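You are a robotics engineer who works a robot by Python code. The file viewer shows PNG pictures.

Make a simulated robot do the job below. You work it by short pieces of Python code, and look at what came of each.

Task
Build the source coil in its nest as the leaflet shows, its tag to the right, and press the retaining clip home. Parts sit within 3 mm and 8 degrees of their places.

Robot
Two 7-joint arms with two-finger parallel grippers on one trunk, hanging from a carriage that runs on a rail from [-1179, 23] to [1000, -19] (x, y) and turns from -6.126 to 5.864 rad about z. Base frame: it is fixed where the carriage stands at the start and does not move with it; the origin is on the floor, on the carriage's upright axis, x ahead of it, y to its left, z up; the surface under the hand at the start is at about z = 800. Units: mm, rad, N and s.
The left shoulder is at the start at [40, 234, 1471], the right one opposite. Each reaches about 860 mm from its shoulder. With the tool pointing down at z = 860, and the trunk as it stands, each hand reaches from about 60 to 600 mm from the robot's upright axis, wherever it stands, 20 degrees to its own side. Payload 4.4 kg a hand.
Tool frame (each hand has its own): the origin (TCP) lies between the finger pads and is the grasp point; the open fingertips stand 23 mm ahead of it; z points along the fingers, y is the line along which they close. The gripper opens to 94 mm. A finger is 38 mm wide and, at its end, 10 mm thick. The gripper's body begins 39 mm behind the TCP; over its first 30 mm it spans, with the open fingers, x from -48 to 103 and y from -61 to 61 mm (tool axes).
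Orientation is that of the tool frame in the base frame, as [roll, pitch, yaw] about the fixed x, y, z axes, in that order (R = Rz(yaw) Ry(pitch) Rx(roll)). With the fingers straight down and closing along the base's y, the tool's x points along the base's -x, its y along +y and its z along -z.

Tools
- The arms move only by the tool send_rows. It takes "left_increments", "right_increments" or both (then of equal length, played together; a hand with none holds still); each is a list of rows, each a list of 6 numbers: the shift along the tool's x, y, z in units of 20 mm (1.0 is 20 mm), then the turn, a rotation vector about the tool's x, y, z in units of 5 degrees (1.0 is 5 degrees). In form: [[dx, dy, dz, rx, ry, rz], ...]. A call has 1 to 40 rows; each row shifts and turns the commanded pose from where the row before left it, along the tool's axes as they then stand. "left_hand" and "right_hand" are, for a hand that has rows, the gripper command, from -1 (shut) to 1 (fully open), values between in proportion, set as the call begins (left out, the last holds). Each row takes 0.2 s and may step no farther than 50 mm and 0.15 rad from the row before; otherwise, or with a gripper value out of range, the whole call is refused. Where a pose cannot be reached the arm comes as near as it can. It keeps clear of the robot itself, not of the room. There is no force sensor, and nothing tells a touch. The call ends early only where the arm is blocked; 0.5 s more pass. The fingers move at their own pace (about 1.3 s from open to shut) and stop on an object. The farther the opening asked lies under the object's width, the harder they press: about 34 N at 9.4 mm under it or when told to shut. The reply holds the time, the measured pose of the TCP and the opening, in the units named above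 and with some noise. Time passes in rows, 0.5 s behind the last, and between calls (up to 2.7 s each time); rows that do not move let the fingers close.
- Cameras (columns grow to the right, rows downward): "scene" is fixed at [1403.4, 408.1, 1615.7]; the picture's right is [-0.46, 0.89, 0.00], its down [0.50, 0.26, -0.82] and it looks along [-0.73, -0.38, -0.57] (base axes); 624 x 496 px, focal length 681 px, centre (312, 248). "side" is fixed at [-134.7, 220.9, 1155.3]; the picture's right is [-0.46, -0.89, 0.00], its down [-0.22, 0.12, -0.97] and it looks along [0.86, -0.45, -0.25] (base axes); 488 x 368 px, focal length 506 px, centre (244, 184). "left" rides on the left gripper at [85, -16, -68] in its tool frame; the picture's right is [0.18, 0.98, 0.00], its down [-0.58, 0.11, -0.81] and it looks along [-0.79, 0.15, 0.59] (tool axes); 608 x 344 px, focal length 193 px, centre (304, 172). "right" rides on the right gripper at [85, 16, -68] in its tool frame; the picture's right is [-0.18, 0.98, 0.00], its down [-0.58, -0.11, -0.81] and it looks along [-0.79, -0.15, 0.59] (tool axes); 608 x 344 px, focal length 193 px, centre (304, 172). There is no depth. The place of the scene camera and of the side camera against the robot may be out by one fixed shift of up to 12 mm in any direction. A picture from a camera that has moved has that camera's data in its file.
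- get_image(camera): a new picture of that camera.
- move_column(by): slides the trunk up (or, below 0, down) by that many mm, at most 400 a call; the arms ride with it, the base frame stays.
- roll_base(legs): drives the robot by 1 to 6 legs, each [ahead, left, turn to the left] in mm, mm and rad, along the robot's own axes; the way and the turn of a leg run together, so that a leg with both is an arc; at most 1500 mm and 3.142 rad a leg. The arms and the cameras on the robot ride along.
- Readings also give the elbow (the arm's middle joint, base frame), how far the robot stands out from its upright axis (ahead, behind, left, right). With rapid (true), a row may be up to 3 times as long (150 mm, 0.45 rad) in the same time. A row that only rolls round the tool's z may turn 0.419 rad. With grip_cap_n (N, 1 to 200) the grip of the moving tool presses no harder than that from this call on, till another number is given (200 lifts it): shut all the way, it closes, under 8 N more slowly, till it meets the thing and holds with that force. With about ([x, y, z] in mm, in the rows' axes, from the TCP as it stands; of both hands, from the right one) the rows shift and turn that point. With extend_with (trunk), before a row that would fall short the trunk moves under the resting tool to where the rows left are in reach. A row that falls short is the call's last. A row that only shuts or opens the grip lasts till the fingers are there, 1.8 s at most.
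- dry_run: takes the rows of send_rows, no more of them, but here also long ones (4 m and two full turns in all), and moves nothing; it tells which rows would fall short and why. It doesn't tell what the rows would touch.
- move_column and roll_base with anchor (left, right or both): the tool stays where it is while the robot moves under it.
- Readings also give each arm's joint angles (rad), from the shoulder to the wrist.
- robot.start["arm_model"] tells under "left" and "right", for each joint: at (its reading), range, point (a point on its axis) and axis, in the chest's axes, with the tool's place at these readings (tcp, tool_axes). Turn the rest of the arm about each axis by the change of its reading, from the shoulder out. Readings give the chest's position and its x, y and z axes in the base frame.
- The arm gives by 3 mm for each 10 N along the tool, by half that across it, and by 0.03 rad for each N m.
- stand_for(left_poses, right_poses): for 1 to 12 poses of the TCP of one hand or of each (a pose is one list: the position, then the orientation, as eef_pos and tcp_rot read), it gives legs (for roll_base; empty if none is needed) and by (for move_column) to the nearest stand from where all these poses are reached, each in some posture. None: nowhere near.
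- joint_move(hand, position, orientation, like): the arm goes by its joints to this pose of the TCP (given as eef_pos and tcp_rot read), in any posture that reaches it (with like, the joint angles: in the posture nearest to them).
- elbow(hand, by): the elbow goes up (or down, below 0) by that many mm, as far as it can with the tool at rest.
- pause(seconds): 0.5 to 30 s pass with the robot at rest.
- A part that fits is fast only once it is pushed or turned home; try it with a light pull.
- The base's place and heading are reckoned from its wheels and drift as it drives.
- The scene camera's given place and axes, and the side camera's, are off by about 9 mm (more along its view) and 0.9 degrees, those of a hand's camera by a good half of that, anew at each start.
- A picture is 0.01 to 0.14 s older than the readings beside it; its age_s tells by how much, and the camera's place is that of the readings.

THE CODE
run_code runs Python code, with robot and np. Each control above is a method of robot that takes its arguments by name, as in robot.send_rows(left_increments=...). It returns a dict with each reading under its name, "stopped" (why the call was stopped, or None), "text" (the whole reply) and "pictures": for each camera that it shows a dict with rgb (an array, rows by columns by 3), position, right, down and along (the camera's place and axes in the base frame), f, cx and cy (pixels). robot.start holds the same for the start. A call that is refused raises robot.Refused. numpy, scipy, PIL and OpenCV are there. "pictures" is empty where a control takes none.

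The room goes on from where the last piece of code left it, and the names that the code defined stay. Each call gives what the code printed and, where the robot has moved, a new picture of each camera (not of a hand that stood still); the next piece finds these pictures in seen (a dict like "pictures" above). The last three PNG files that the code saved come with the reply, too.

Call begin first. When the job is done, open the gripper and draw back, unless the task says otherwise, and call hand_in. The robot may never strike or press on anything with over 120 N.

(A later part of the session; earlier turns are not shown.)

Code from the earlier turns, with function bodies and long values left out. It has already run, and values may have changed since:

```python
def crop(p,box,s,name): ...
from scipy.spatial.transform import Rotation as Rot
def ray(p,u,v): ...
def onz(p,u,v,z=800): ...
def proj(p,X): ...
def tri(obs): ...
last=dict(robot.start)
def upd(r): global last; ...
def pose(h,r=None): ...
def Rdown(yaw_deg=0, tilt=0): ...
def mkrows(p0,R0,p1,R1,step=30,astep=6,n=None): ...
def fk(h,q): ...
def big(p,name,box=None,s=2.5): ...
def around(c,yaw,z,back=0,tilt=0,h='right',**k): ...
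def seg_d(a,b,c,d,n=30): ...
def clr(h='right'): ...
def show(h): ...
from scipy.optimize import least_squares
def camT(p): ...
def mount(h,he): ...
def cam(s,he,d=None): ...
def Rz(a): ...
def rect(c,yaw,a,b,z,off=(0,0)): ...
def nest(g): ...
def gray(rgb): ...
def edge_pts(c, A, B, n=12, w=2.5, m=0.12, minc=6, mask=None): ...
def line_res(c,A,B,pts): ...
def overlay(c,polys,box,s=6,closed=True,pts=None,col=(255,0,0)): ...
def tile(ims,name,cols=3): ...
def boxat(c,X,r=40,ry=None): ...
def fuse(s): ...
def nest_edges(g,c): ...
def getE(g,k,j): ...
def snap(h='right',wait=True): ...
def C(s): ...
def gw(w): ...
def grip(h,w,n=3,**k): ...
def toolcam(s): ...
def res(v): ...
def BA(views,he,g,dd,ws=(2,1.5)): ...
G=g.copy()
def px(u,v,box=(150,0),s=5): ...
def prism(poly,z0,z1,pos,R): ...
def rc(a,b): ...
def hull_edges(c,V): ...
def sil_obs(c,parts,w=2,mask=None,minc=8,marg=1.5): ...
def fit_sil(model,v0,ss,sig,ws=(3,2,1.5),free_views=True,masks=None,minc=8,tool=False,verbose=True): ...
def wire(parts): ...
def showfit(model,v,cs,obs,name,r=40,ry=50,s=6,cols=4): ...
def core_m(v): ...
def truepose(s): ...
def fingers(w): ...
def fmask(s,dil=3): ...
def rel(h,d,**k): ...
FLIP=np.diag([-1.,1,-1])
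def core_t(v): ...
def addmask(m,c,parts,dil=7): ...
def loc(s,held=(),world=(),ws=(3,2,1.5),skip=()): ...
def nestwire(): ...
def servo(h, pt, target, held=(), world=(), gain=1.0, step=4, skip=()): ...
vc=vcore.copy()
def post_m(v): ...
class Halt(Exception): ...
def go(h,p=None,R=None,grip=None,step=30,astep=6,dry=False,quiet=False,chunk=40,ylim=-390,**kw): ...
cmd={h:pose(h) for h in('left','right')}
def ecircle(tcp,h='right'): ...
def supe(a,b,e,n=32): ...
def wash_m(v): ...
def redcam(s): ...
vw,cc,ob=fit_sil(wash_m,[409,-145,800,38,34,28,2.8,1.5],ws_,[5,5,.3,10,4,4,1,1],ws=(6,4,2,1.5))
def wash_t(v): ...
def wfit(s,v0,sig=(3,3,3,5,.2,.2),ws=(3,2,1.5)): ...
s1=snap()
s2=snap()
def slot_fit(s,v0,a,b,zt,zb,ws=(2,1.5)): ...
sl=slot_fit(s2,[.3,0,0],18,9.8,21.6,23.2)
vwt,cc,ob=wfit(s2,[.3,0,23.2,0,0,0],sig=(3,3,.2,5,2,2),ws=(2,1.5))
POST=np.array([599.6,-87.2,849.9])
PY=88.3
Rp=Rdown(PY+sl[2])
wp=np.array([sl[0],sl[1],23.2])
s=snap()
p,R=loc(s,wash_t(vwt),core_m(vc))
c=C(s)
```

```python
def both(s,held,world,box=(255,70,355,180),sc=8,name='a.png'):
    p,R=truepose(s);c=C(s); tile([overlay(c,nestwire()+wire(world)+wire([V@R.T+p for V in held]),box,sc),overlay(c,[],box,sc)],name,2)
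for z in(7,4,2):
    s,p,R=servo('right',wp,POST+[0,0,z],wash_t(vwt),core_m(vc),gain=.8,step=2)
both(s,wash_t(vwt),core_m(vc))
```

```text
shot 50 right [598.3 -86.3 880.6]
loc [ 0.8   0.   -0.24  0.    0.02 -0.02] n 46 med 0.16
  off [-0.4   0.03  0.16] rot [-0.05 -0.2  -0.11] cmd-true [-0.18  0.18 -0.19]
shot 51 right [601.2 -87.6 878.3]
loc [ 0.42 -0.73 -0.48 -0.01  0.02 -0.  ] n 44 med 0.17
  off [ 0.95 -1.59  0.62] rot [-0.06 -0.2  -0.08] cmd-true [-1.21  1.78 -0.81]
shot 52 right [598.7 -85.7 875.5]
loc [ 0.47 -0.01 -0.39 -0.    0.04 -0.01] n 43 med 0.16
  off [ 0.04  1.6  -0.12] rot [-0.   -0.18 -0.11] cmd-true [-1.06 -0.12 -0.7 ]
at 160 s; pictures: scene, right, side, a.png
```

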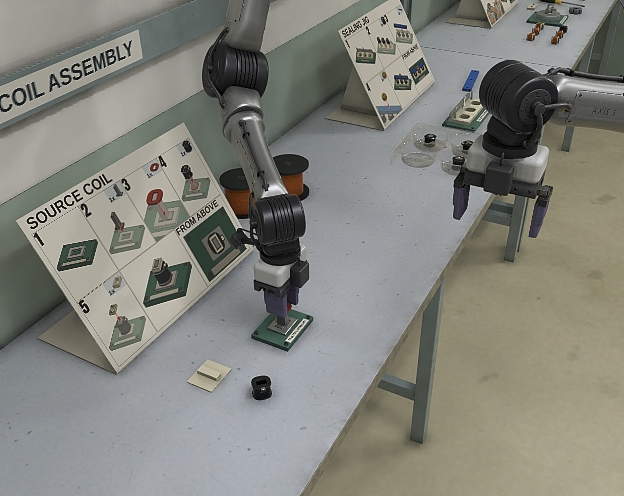

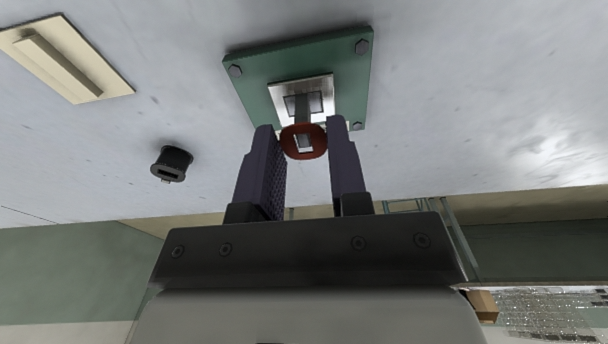

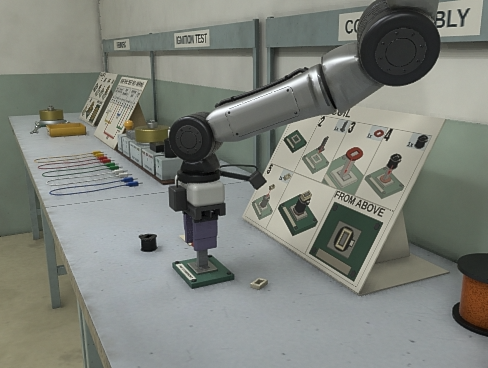

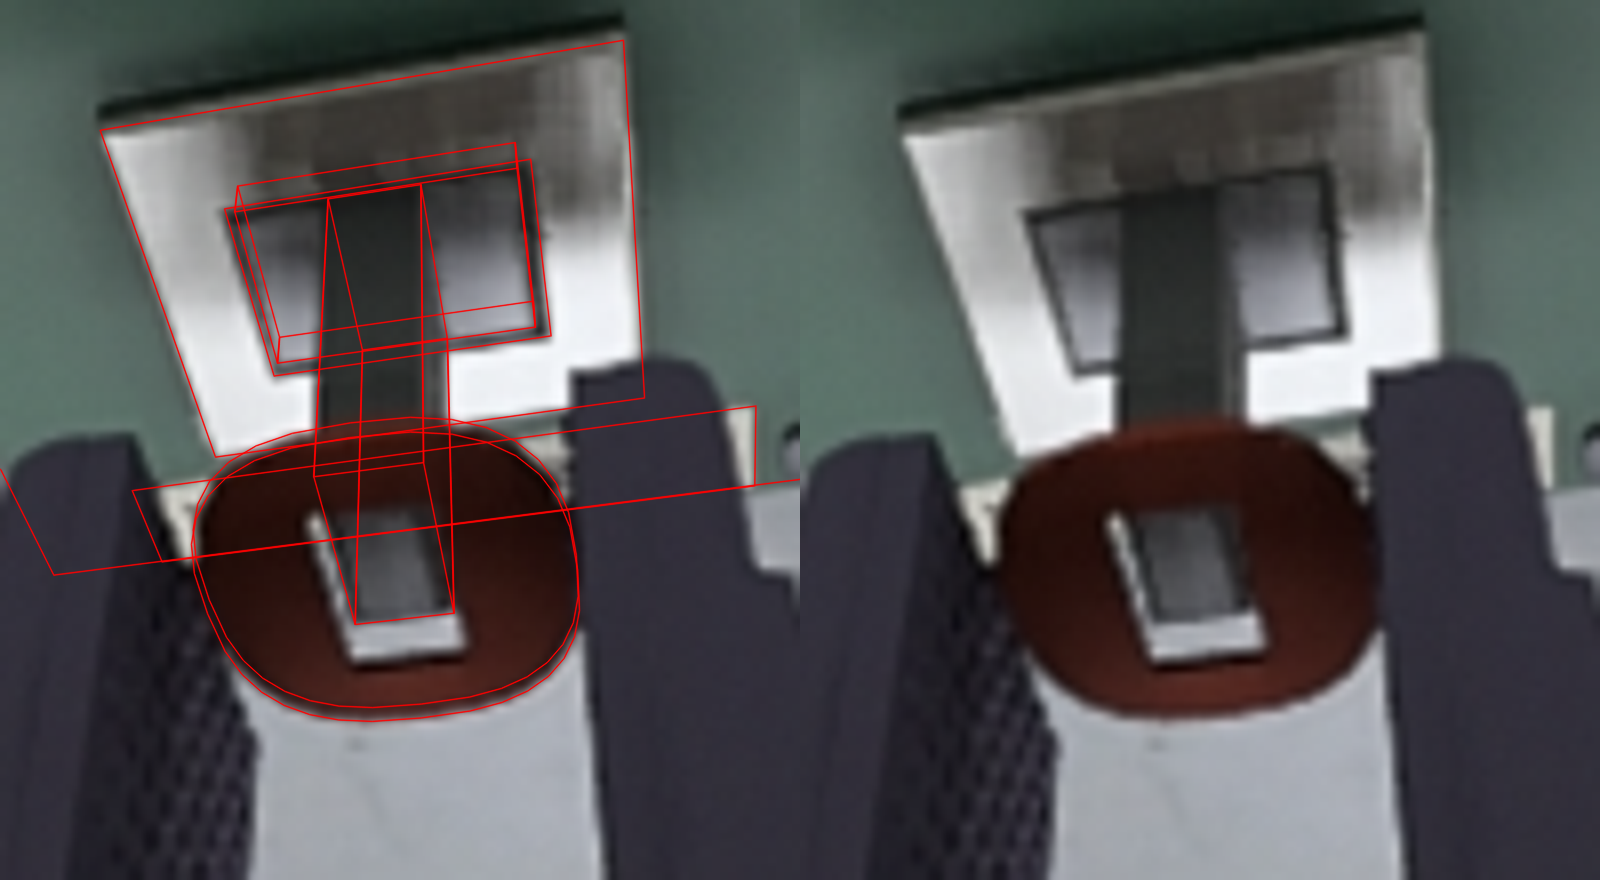

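```python
def align(pt,target,held,world,tol=.5,n=8,gain=.6,skip=()):
    for i in range(n):
        s,p,R=servo('right',pt,target,held,world,gain=gain,step=2,skip=skip); e=p+R@pt-target
        if np.max(np.abs(e[:2]))<tol: return s,True
    return s,False
s,ok=align(wp,POST+[0,0,1.2],wash_t(vwt),core_m(vc))
if ok: s,p,R=servo('right',wp,POST+[0,0,-1.8],wash_t(vwt),core_m(vc),gain=.3,step=1)
both(s,wash_t(vwt),core_m(vc))
```

```text
shot 53 right [598.5 -85.5 874.8]
loc [ 0.6  -0.01 -0.82  0.    0.04 -0.02] n 42 med 0.13
  off [-0.83  1.19 -0.26] rot [-0.04 -0.15 -0.12] cmd-true [-0.23 -0.69 -0.44]
shot 54 right [599.  -85.4 874.7]
loc [ 0.22 -1.09 -0.53 -0.01  0.03  0.02] n 41 med 0.17
  off [ 0.49 -0.5  -0.3 ] rot [-0.04 -0.18 -0.16] cmd-true [-1.04  0.29 -0.14]
shot 55 right [600.6 -86.9 870.1]
loc [ 0.55 -0.01  0.23  0.    0.04 -0.  ] n 37 med 0.15
  off [ 0.71 -0.17 -0.64] rot [-0.01 -0.13 -0.09] cmd-true [-1.43  0.12  0.5 ]
at 164 s; pictures: scene, right, side, a.png
```

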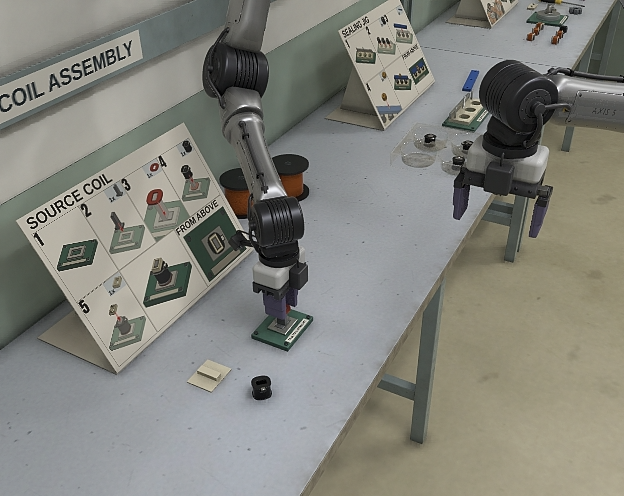

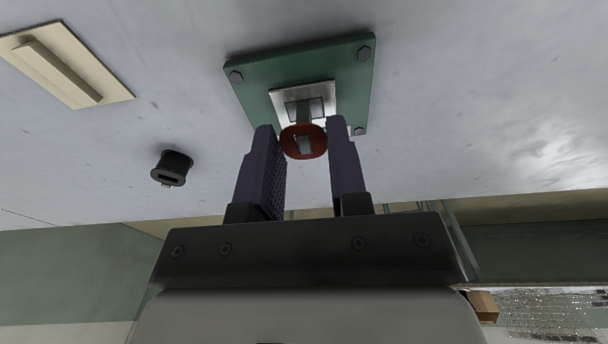

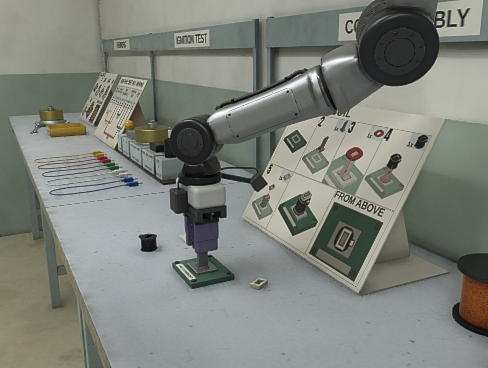

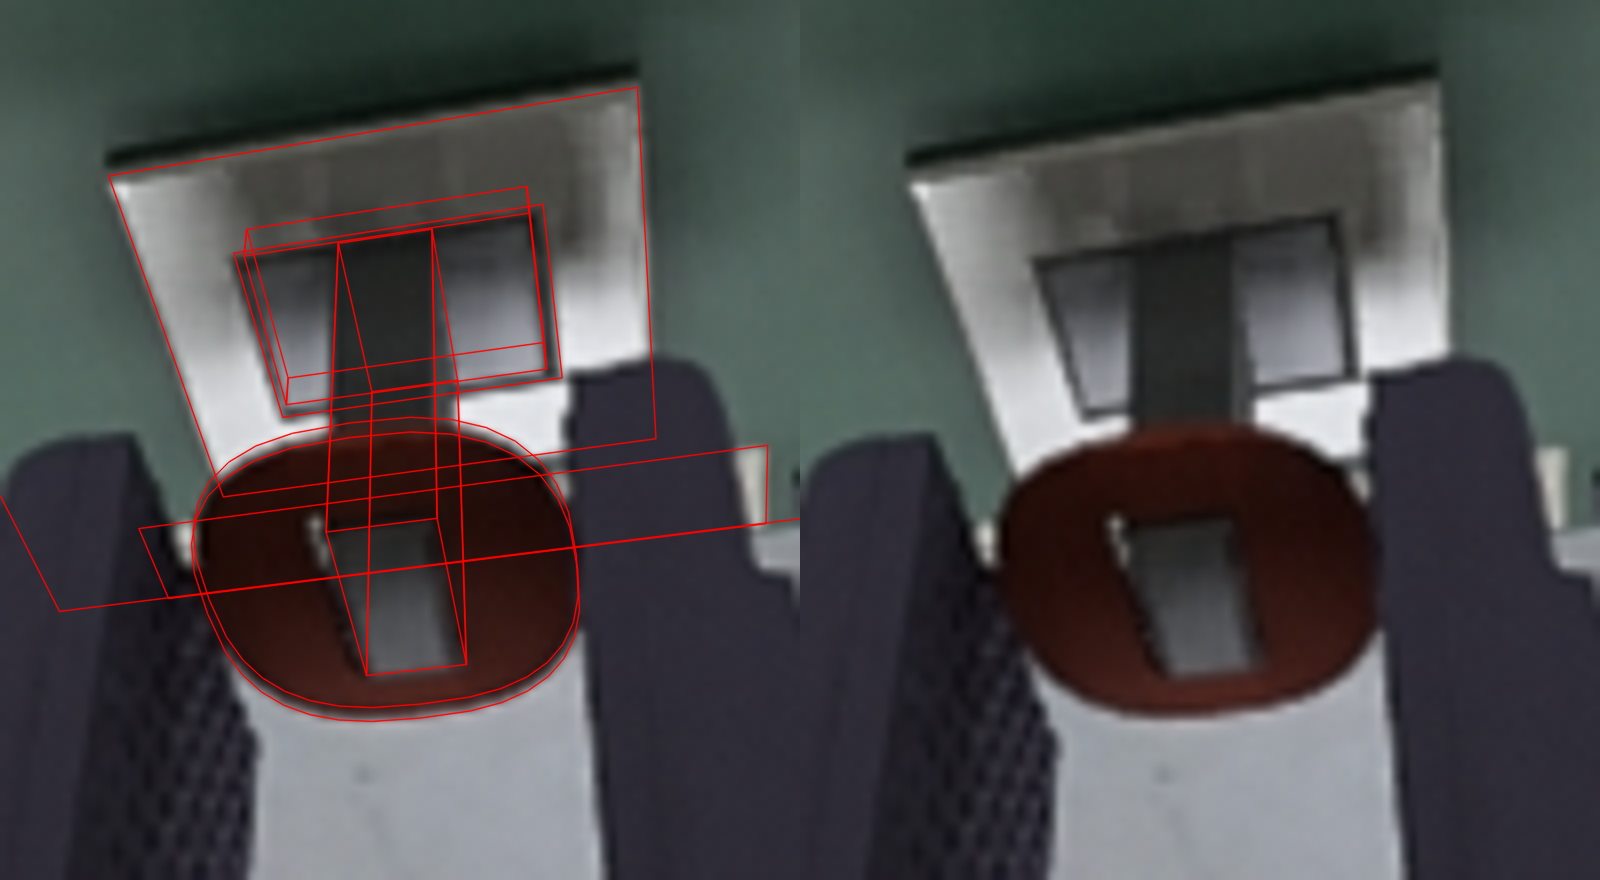

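```python
s,p,R=servo('right',wp,POST+[0,0,-6],wash_t(vwt),core_m(vc),gain=.6,step=1)
both(s,wash_t(vwt),core_m(vc))
```

```text
shot 56 right [596.8 -85.8 867.9]
loc [ 1.56 -0.01  0.11  0.01  0.1  -0.02] n 37 med 0.16
  off [-0.58  0.11  0.4 ] rot [-0.06 -0.12 -0.1 ] cmd-true [-0.57 -0.08  0.1 ]
at 166 s; pictures: scene, right, side, a.png
```

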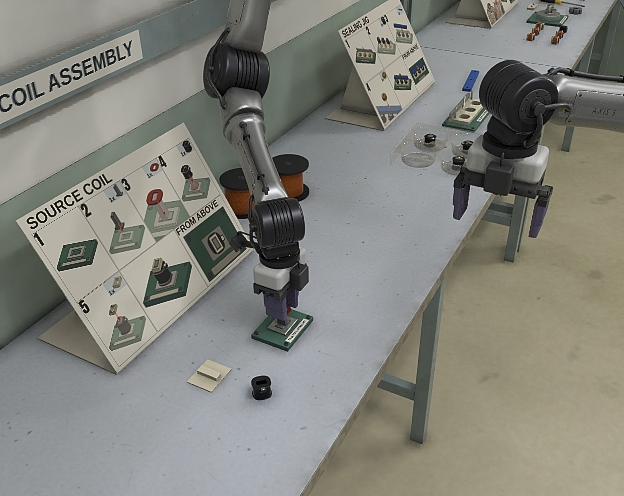

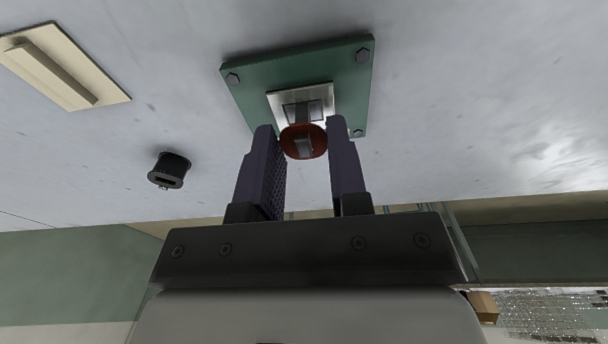

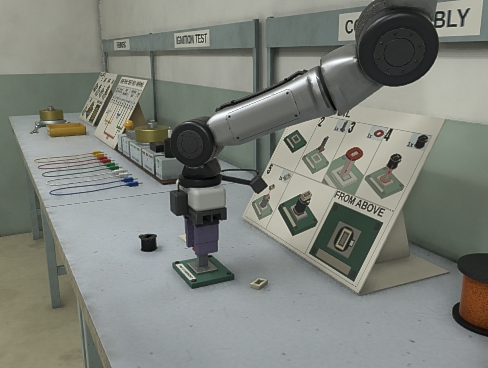

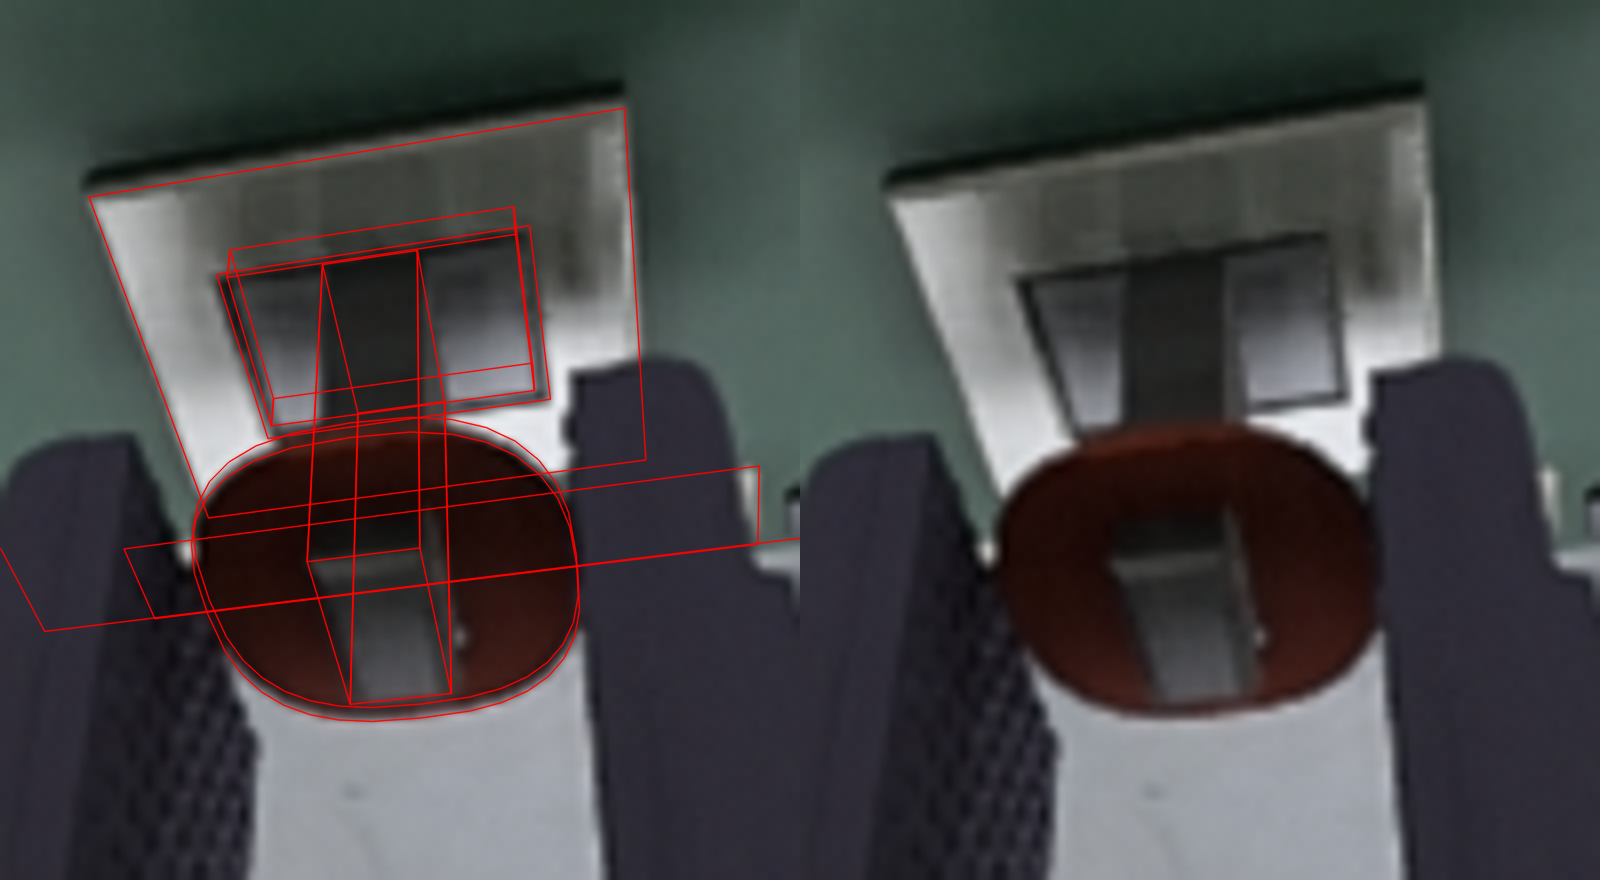

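```python
PT=np.array([599.35,-87.0,849.9]); ims=[]
for z in(-16,-26,-35.3):
    s,p,R=servo('right',wp,PT+[0,0,z],wash_t(vwt),core_m(vc),gain=.4,step=2)
    ims.append(overlay(C(s),[],(255,85,355,195),6))
tile(ims,'a.png')
```

```text
shot 57 right [599.  -86.3 858. ]
loc [ 0.76 -0.01  0.19 -0.    0.03  0.01] n 29 med 0.09
  off [0.41 0.2  0.54] rot [-0.01 -0.13 -0.11] cmd-true [-1.17 -0.31 -0.44]
shot 58 right [598.  -85.8 847. ]
loc [ 0.79 -0.01 -0.19 -0.01  0.01  0.01] n 23 med 0.08
  off [-0.44  0.22 -0.51] rot [-0.03 -0.17 -0.09] cmd-true [-0.47 -0.42  0.07]
shot 59 right [599.3 -87.  839.1]
loc [ 0.38  3.1  -0.68  0.    0.   -0.01] n 24 med 0.11
  off [-0.51  2.35  0.13] rot [-0.   -0.16 -0.15] cmd-true [-0.23 -2.63 -0.05]
at 172 s; pictures: scene, right, side, a.png
```

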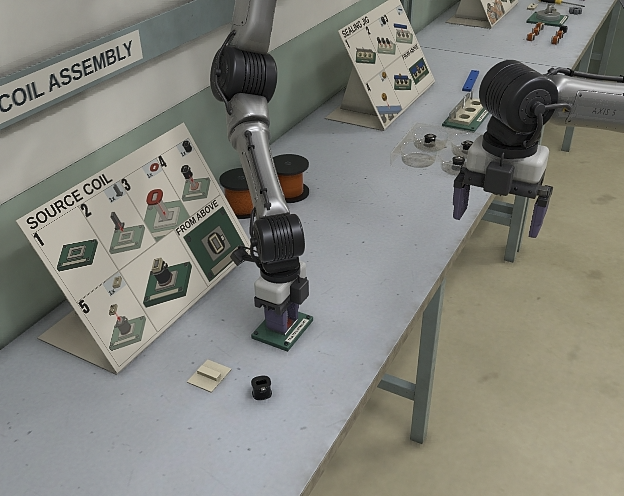

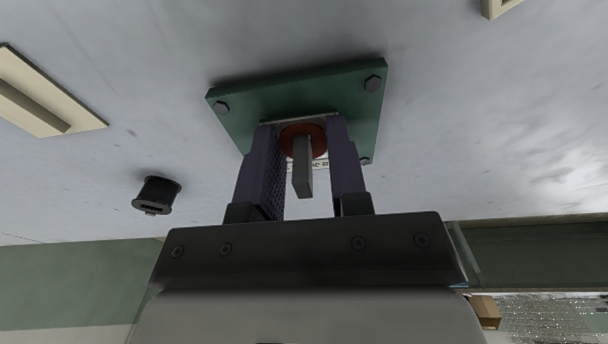

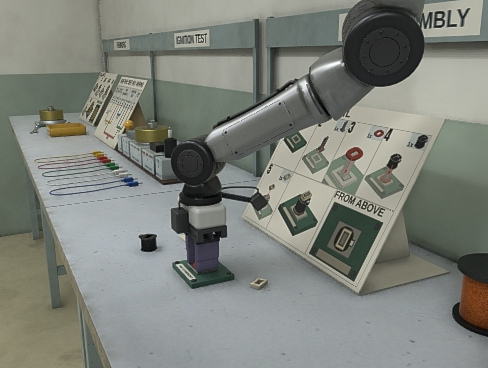

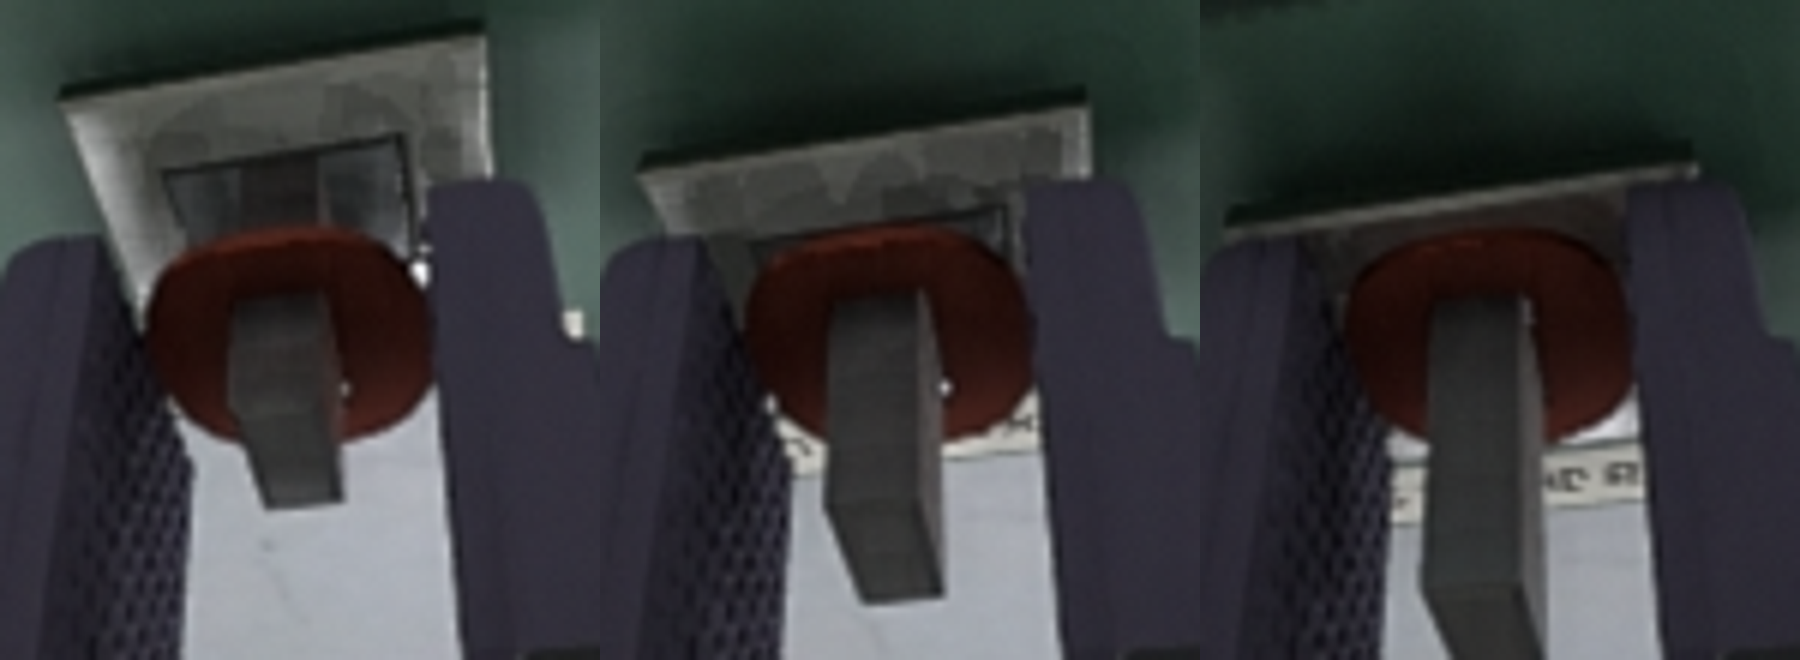

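```python
grip('right',34,n=4); grip('right',50,n=3)
rel('right',[0,0,-52],step=8)
s=snap(); vW=vw.copy(); vW[:4]=[PT[0],PT[1],G[4],PY]
loc(s,world=core_m(vc)+wash_m(vW)); sA=s
go('right',R=Rdown(0),grip=1); s=snap(); loc(s,world=core_m(vc)+wash_m(vW)); sB=s
tile([overlay(C(q),nestwire()+wire(core_m(vc)+wash_m(vW)),boxat(C(q),[599,-87,825],50,50),8) for q in(sA,sB)]+[overlay(C(q),[],boxat(C(q),[599,-87,825],50,50),8) for q in(sA,sB)],'a.png',2)
```

```text
grip 34.6
grip 50.4
right pos [598.8 -87.5 890.5] err [ 0.34 -0.49  0.63] roterr [-0.12 -0.15 -0.12] grip 50.4 elbow [383.5, -301.1, 1181.3] q [0.278, 0.232, -0.976, 1.265, 0.375, -1.253, -0.723] t 176.3
   axis-to-leaflet 162
shot 60 right [598.9 -87.4 890.4]
loc [ 0.31  0.36 -0.49  0.    0.03  0.02] n 82 med 0.12
right pos [597.8 -86.7 890.3] err [-0.66  0.31  0.43] roterr [-0.03 -0.06 -0.26] grip 93.8 elbow [326.6, -231.5, 1159.1] q [0.084, 0.017, -0.508, 1.258, 0.054, -1.321, 0.494] t 180.4
   axis-to-leaflet 212
shot 61 right [597.7 -86.3 890.3]
loc [ 0.28 -0.06 -0.96 -0.   -0.09  0.04] n 100 med 0.12
at 181 s; pictures: scene, right, side, a.png
```

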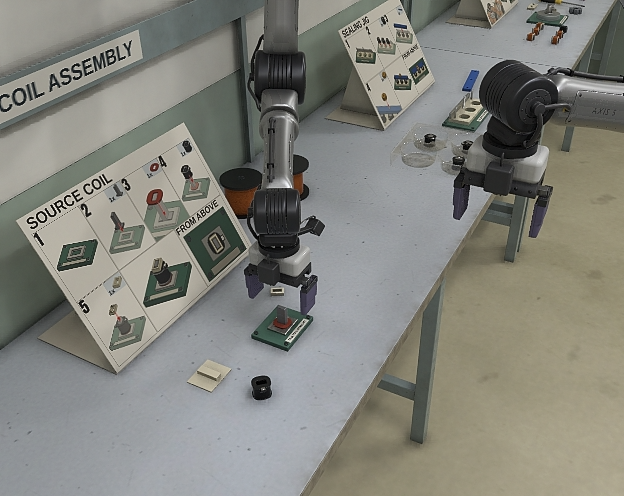

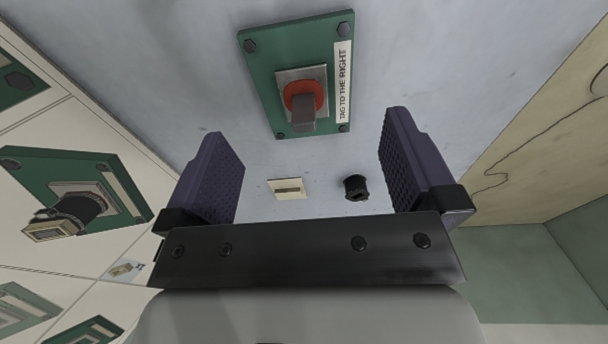

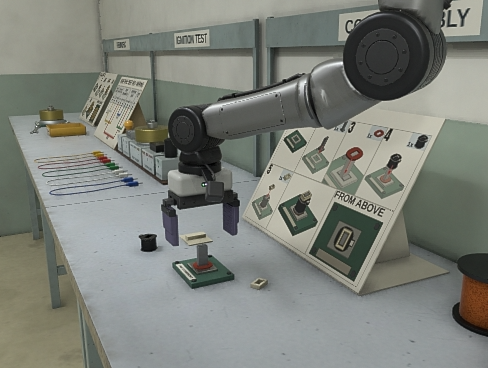

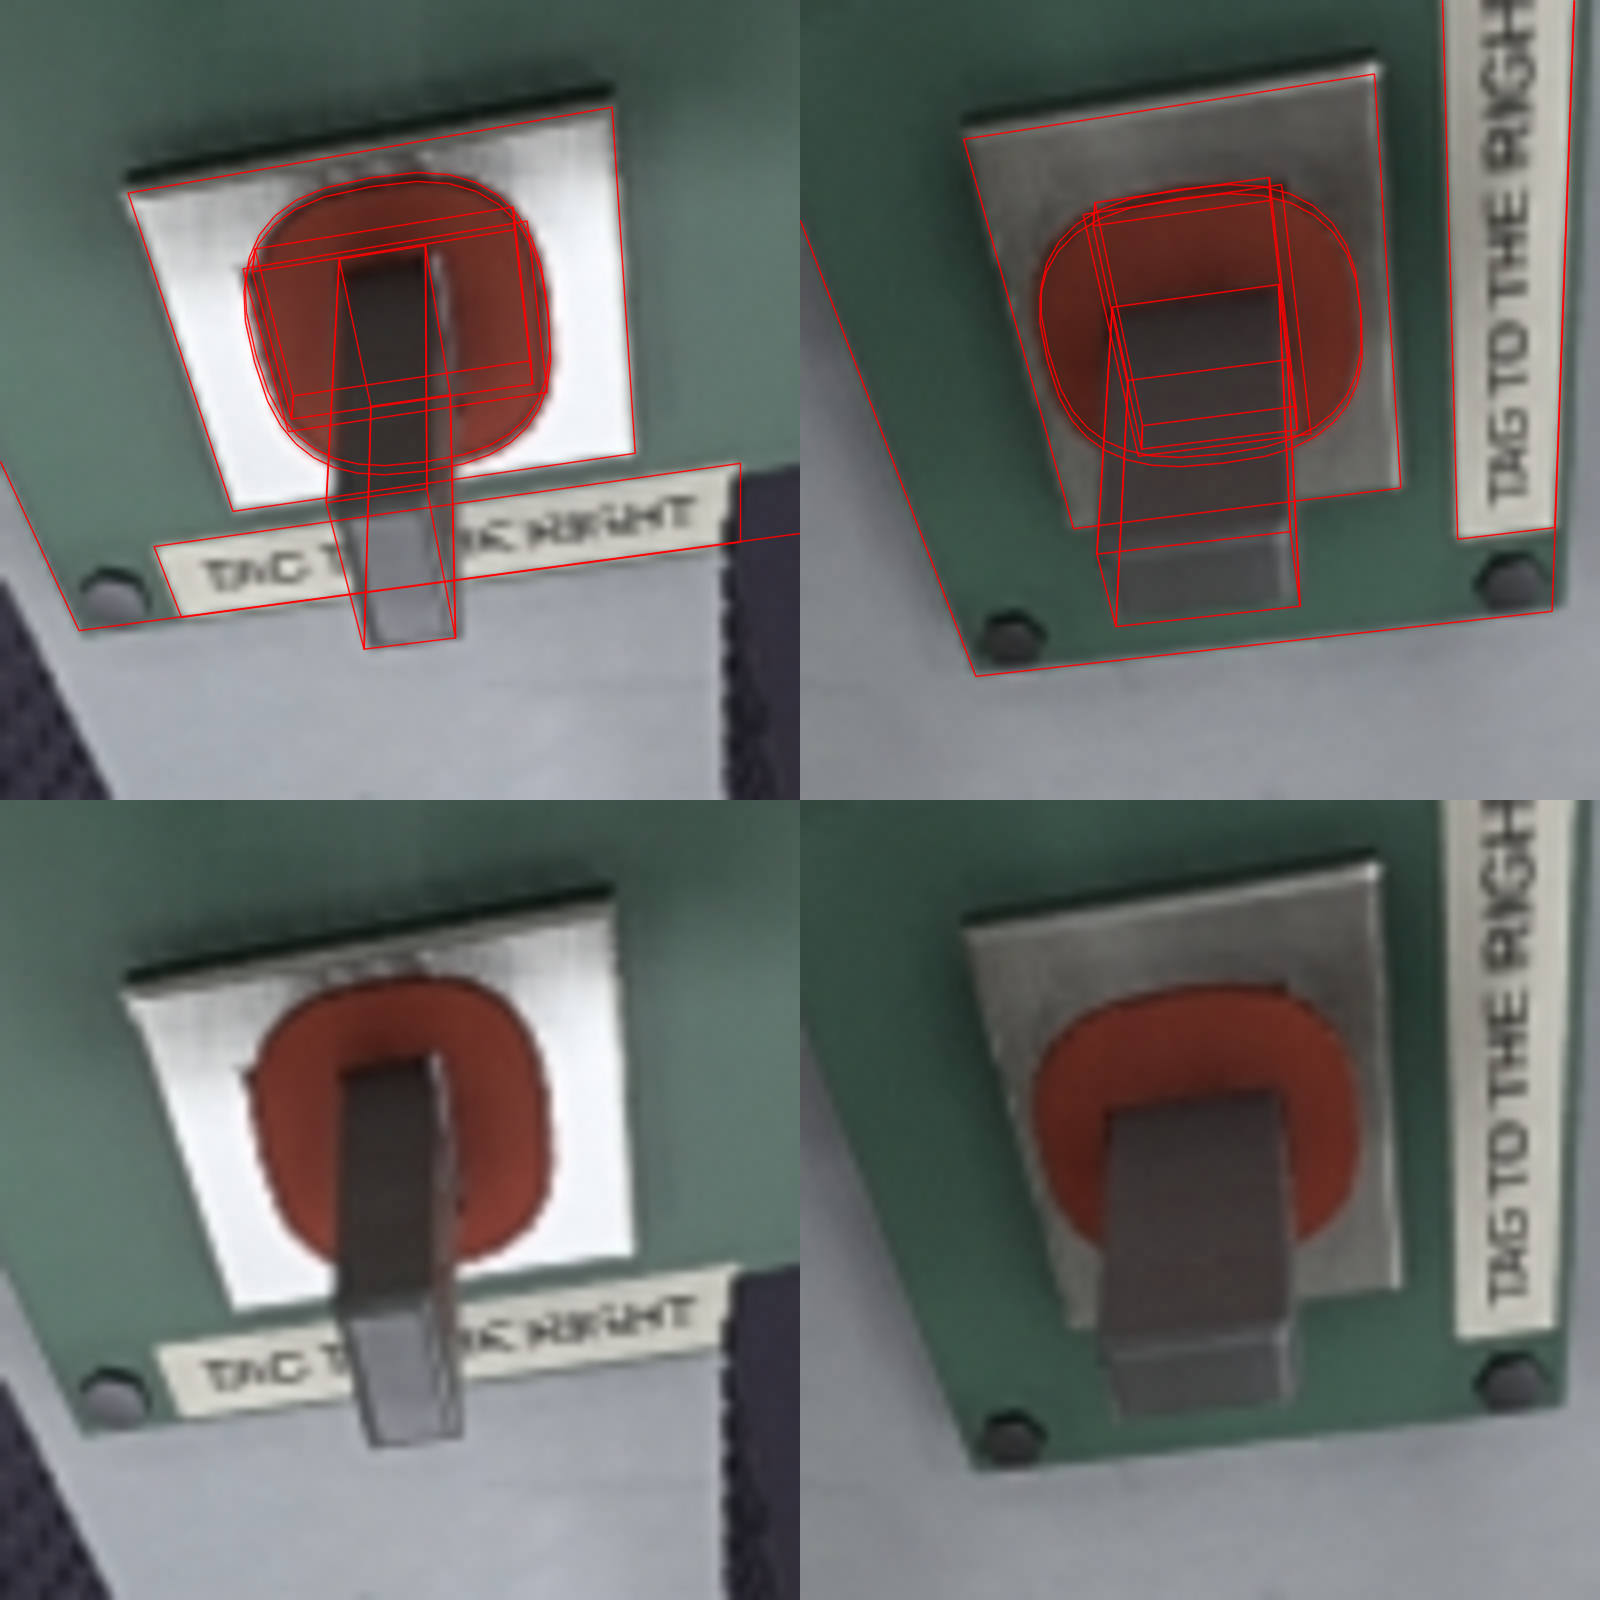

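```python
vp,cc,ob=fit_sil(post_m,[599.2,-87.2,88.3,40.8],[sA,sB],[2,2,5,.1],ws=(2,1.5),free_views=False,masks=[addmask(fmask(s),C(s),wash_m(vW),5) for s in (sA,sB)])
go('right',[620,-60,1020],step=20)
r=upd(robot.move_column(by=-120)); cmd={h:pose(h) for h in('left','right')}; show('right'); print(last['chest position'])
for t in([752,-40,830],[752,-40,890],[599,-87,840],[599,-87,900]): ecircle(t)
K0=np.array([752,-40.])
go('right',[752,-40,885],Rdown(0),step=20); s=snap()
big(s,'a.png',(220,30,400,170),6)
```

```text
fit [599.04 -87.16  88.74  40.82] 
 sd [0.07 0.1  0.68 0.08] n 48 med 0.23730511602591095
right pos [ 620.5  -59.8 1020. ] err [0.5 0.2 0. ] roterr [ 0.09 -0.11 -0.03] grip 93.8 elbow [337.7, -224.8, 1162.6] q [0.117, 0.0, -0.524, 1.616, 0.059, -1.716, 0.529] t 182.7
   axis-to-leaflet 217
right pos [622.9 -59.7 898.6] err [0. 0. 0.] roterr [0. 0. 0.] grip 93.8 elbow [339.2, -224.8, 1043.7] q [0.117, 0.003, -0.527, 1.62, 0.063, -1.719, 0.532] t 184.7
   axis-to-leaflet 160
[228.3, -3.4, 1412.9]
d 671 of 703 [[456, -105, 1116], [468, -156, 1105], [496, -201, 1116], [532, -227, 1146], [568, -228, 1186], [593, -202, 1227]]
d 635 of 703 [[434, -89, 1110], [452, -163, 1094], [491, -228, 1110], [540, -267, 1155], [587, -269, 1217], [619, -235, 1279]]
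d 549 of 703 [[278, -113, 1059], [303, -222, 1039], [369, -312, 1059], [457, -360, 1112], [543, -353, 1184], [606, -292, 1257]]
d 505 of 703 [[272, -102, 1062], [302, -222, 1039], [373, -324, 1062], [466, -379, 1126], [557, -373, 1214], [620, -309, 1301]]
right pos [748.8 -41.  883.4] err [-3.2 -1.  -1.6] roterr [-0.03 -0.06 -0.03] grip 93.8 elbow [456.0, -182.0, 1094.1] q [0.463, -0.117, -0.466, 1.056, 0.108, -1.52, 0.461] t 186.8
   axis-to-leaflet 217
shot 62 right [749.2 -40.7 883.5]
at 187 s; pictures: scene, right, left, side, a.png
```

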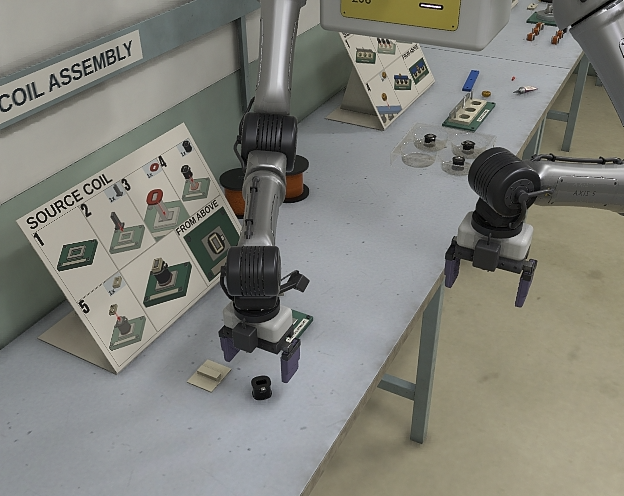

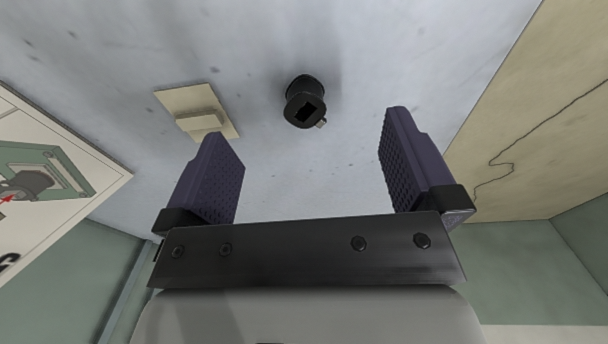

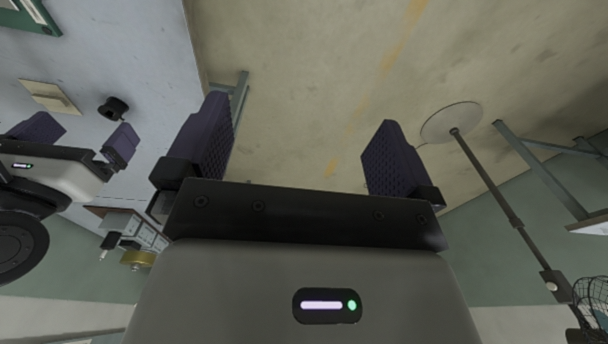

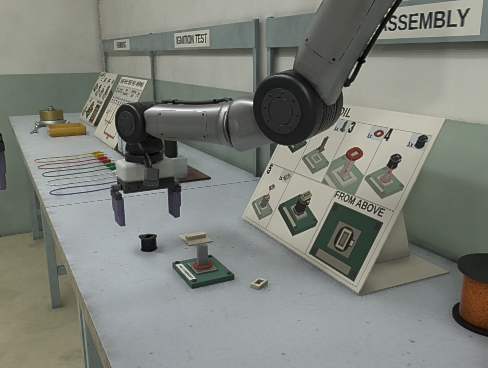

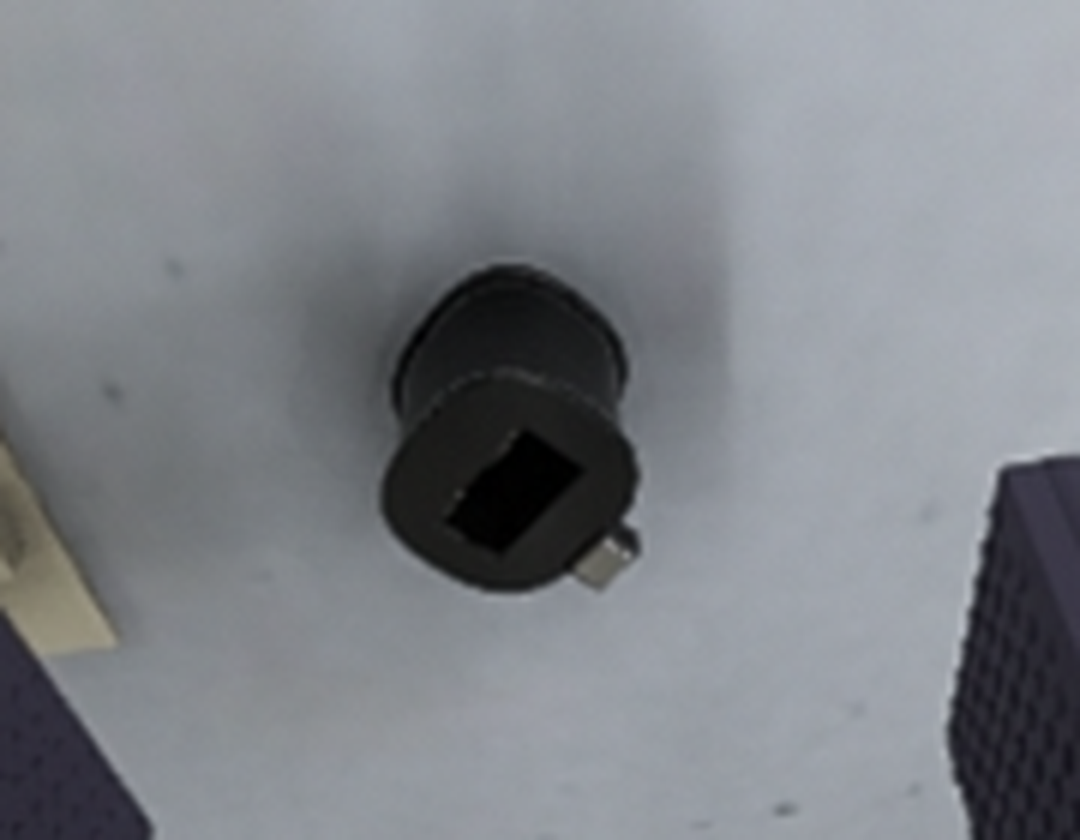

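```python
ks=[s]
K0=np.array([750,-40.])
for yaw in(-50,35,80,125):
    around(K0,yaw,878,-5); ks.append(snap())
def bright(s,g=0.55):
    s=dict(s); s['rgb']=(255*(s['rgb']/255.)**g).astype(np.uint8); return s
bx=[boxat(C(s),[750,-40,814],36,42) for s in ks]
tile([overlay(C(bright(s)),[],b,8) for s,b in zip(ks,bx)],'a.png',3); print(bx)
```

```text
right pos [750.1 -45.2 877.4] err [-3.11 -1.37 -0.6 ] roterr [ 0.02 -0.03 -0.28] grip 93.8 elbow [444.3, -148.2, 1094.0] q [0.424, -0.223, -0.243, 1.031, -0.096, -1.499, 1.199] t 189.8
   axis-to-leaflet 242
shot 63 right [750.1 -45.3 877.4]
right pos [750.9 -38.6 879.4] err [-3.2  -1.47  1.4 ] roterr [-0.07 -0.26  0.21] grip 93.8 elbow [470.2, -197.3, 1100.5] q [0.513, -0.058, -0.614, 1.014, 0.241, -1.477, -0.066] t 193.8
   axis-to-leaflet 209
shot 64 right [750.9 -38.7 879.3]
right pos [748.3 -36.5 877.9] err [-2.57 -1.42 -0.1 ] roterr [-0.08  0.22  0.08] grip 93.8 elbow [489.5, -218.5, 1109.4] q [0.571, 0.005, -0.792, 1.011, 0.401, -1.447, -0.749] t 196.4
   axis-to-leaflet 193
shot 65 right [748.  -36.4 877.7]
right pos [744.3 -36.9 878.5] err [-2.83 -1.    0.5 ] roterr [-0.09  0.12 -0.12] grip 93.8 elbow [498.9, -238.3, 1122.9] q [0.627, 0.07, -0.965, 1.035, 0.55, -1.408, -1.433] t 199.1
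   axis-to-leaflet 177
shot 66 right [744.3 -37.3 879. ]
[(np.int64(268), np.int64(59), np.int64(340), np.int64(143)), (np.int64(271), np.int64(58), np.int64(343), np.int64(142)), (np.int64(266), np.int64(59), np.int64(338), np.int64(143)), (np.int64(264), np.int64(60), np.int64(336), np.int64(144)), (np.int64(262), np.int64(56), np.int64(334), np.int64(140))]
at 200 s; pictures: scene, right, side, a.png
```

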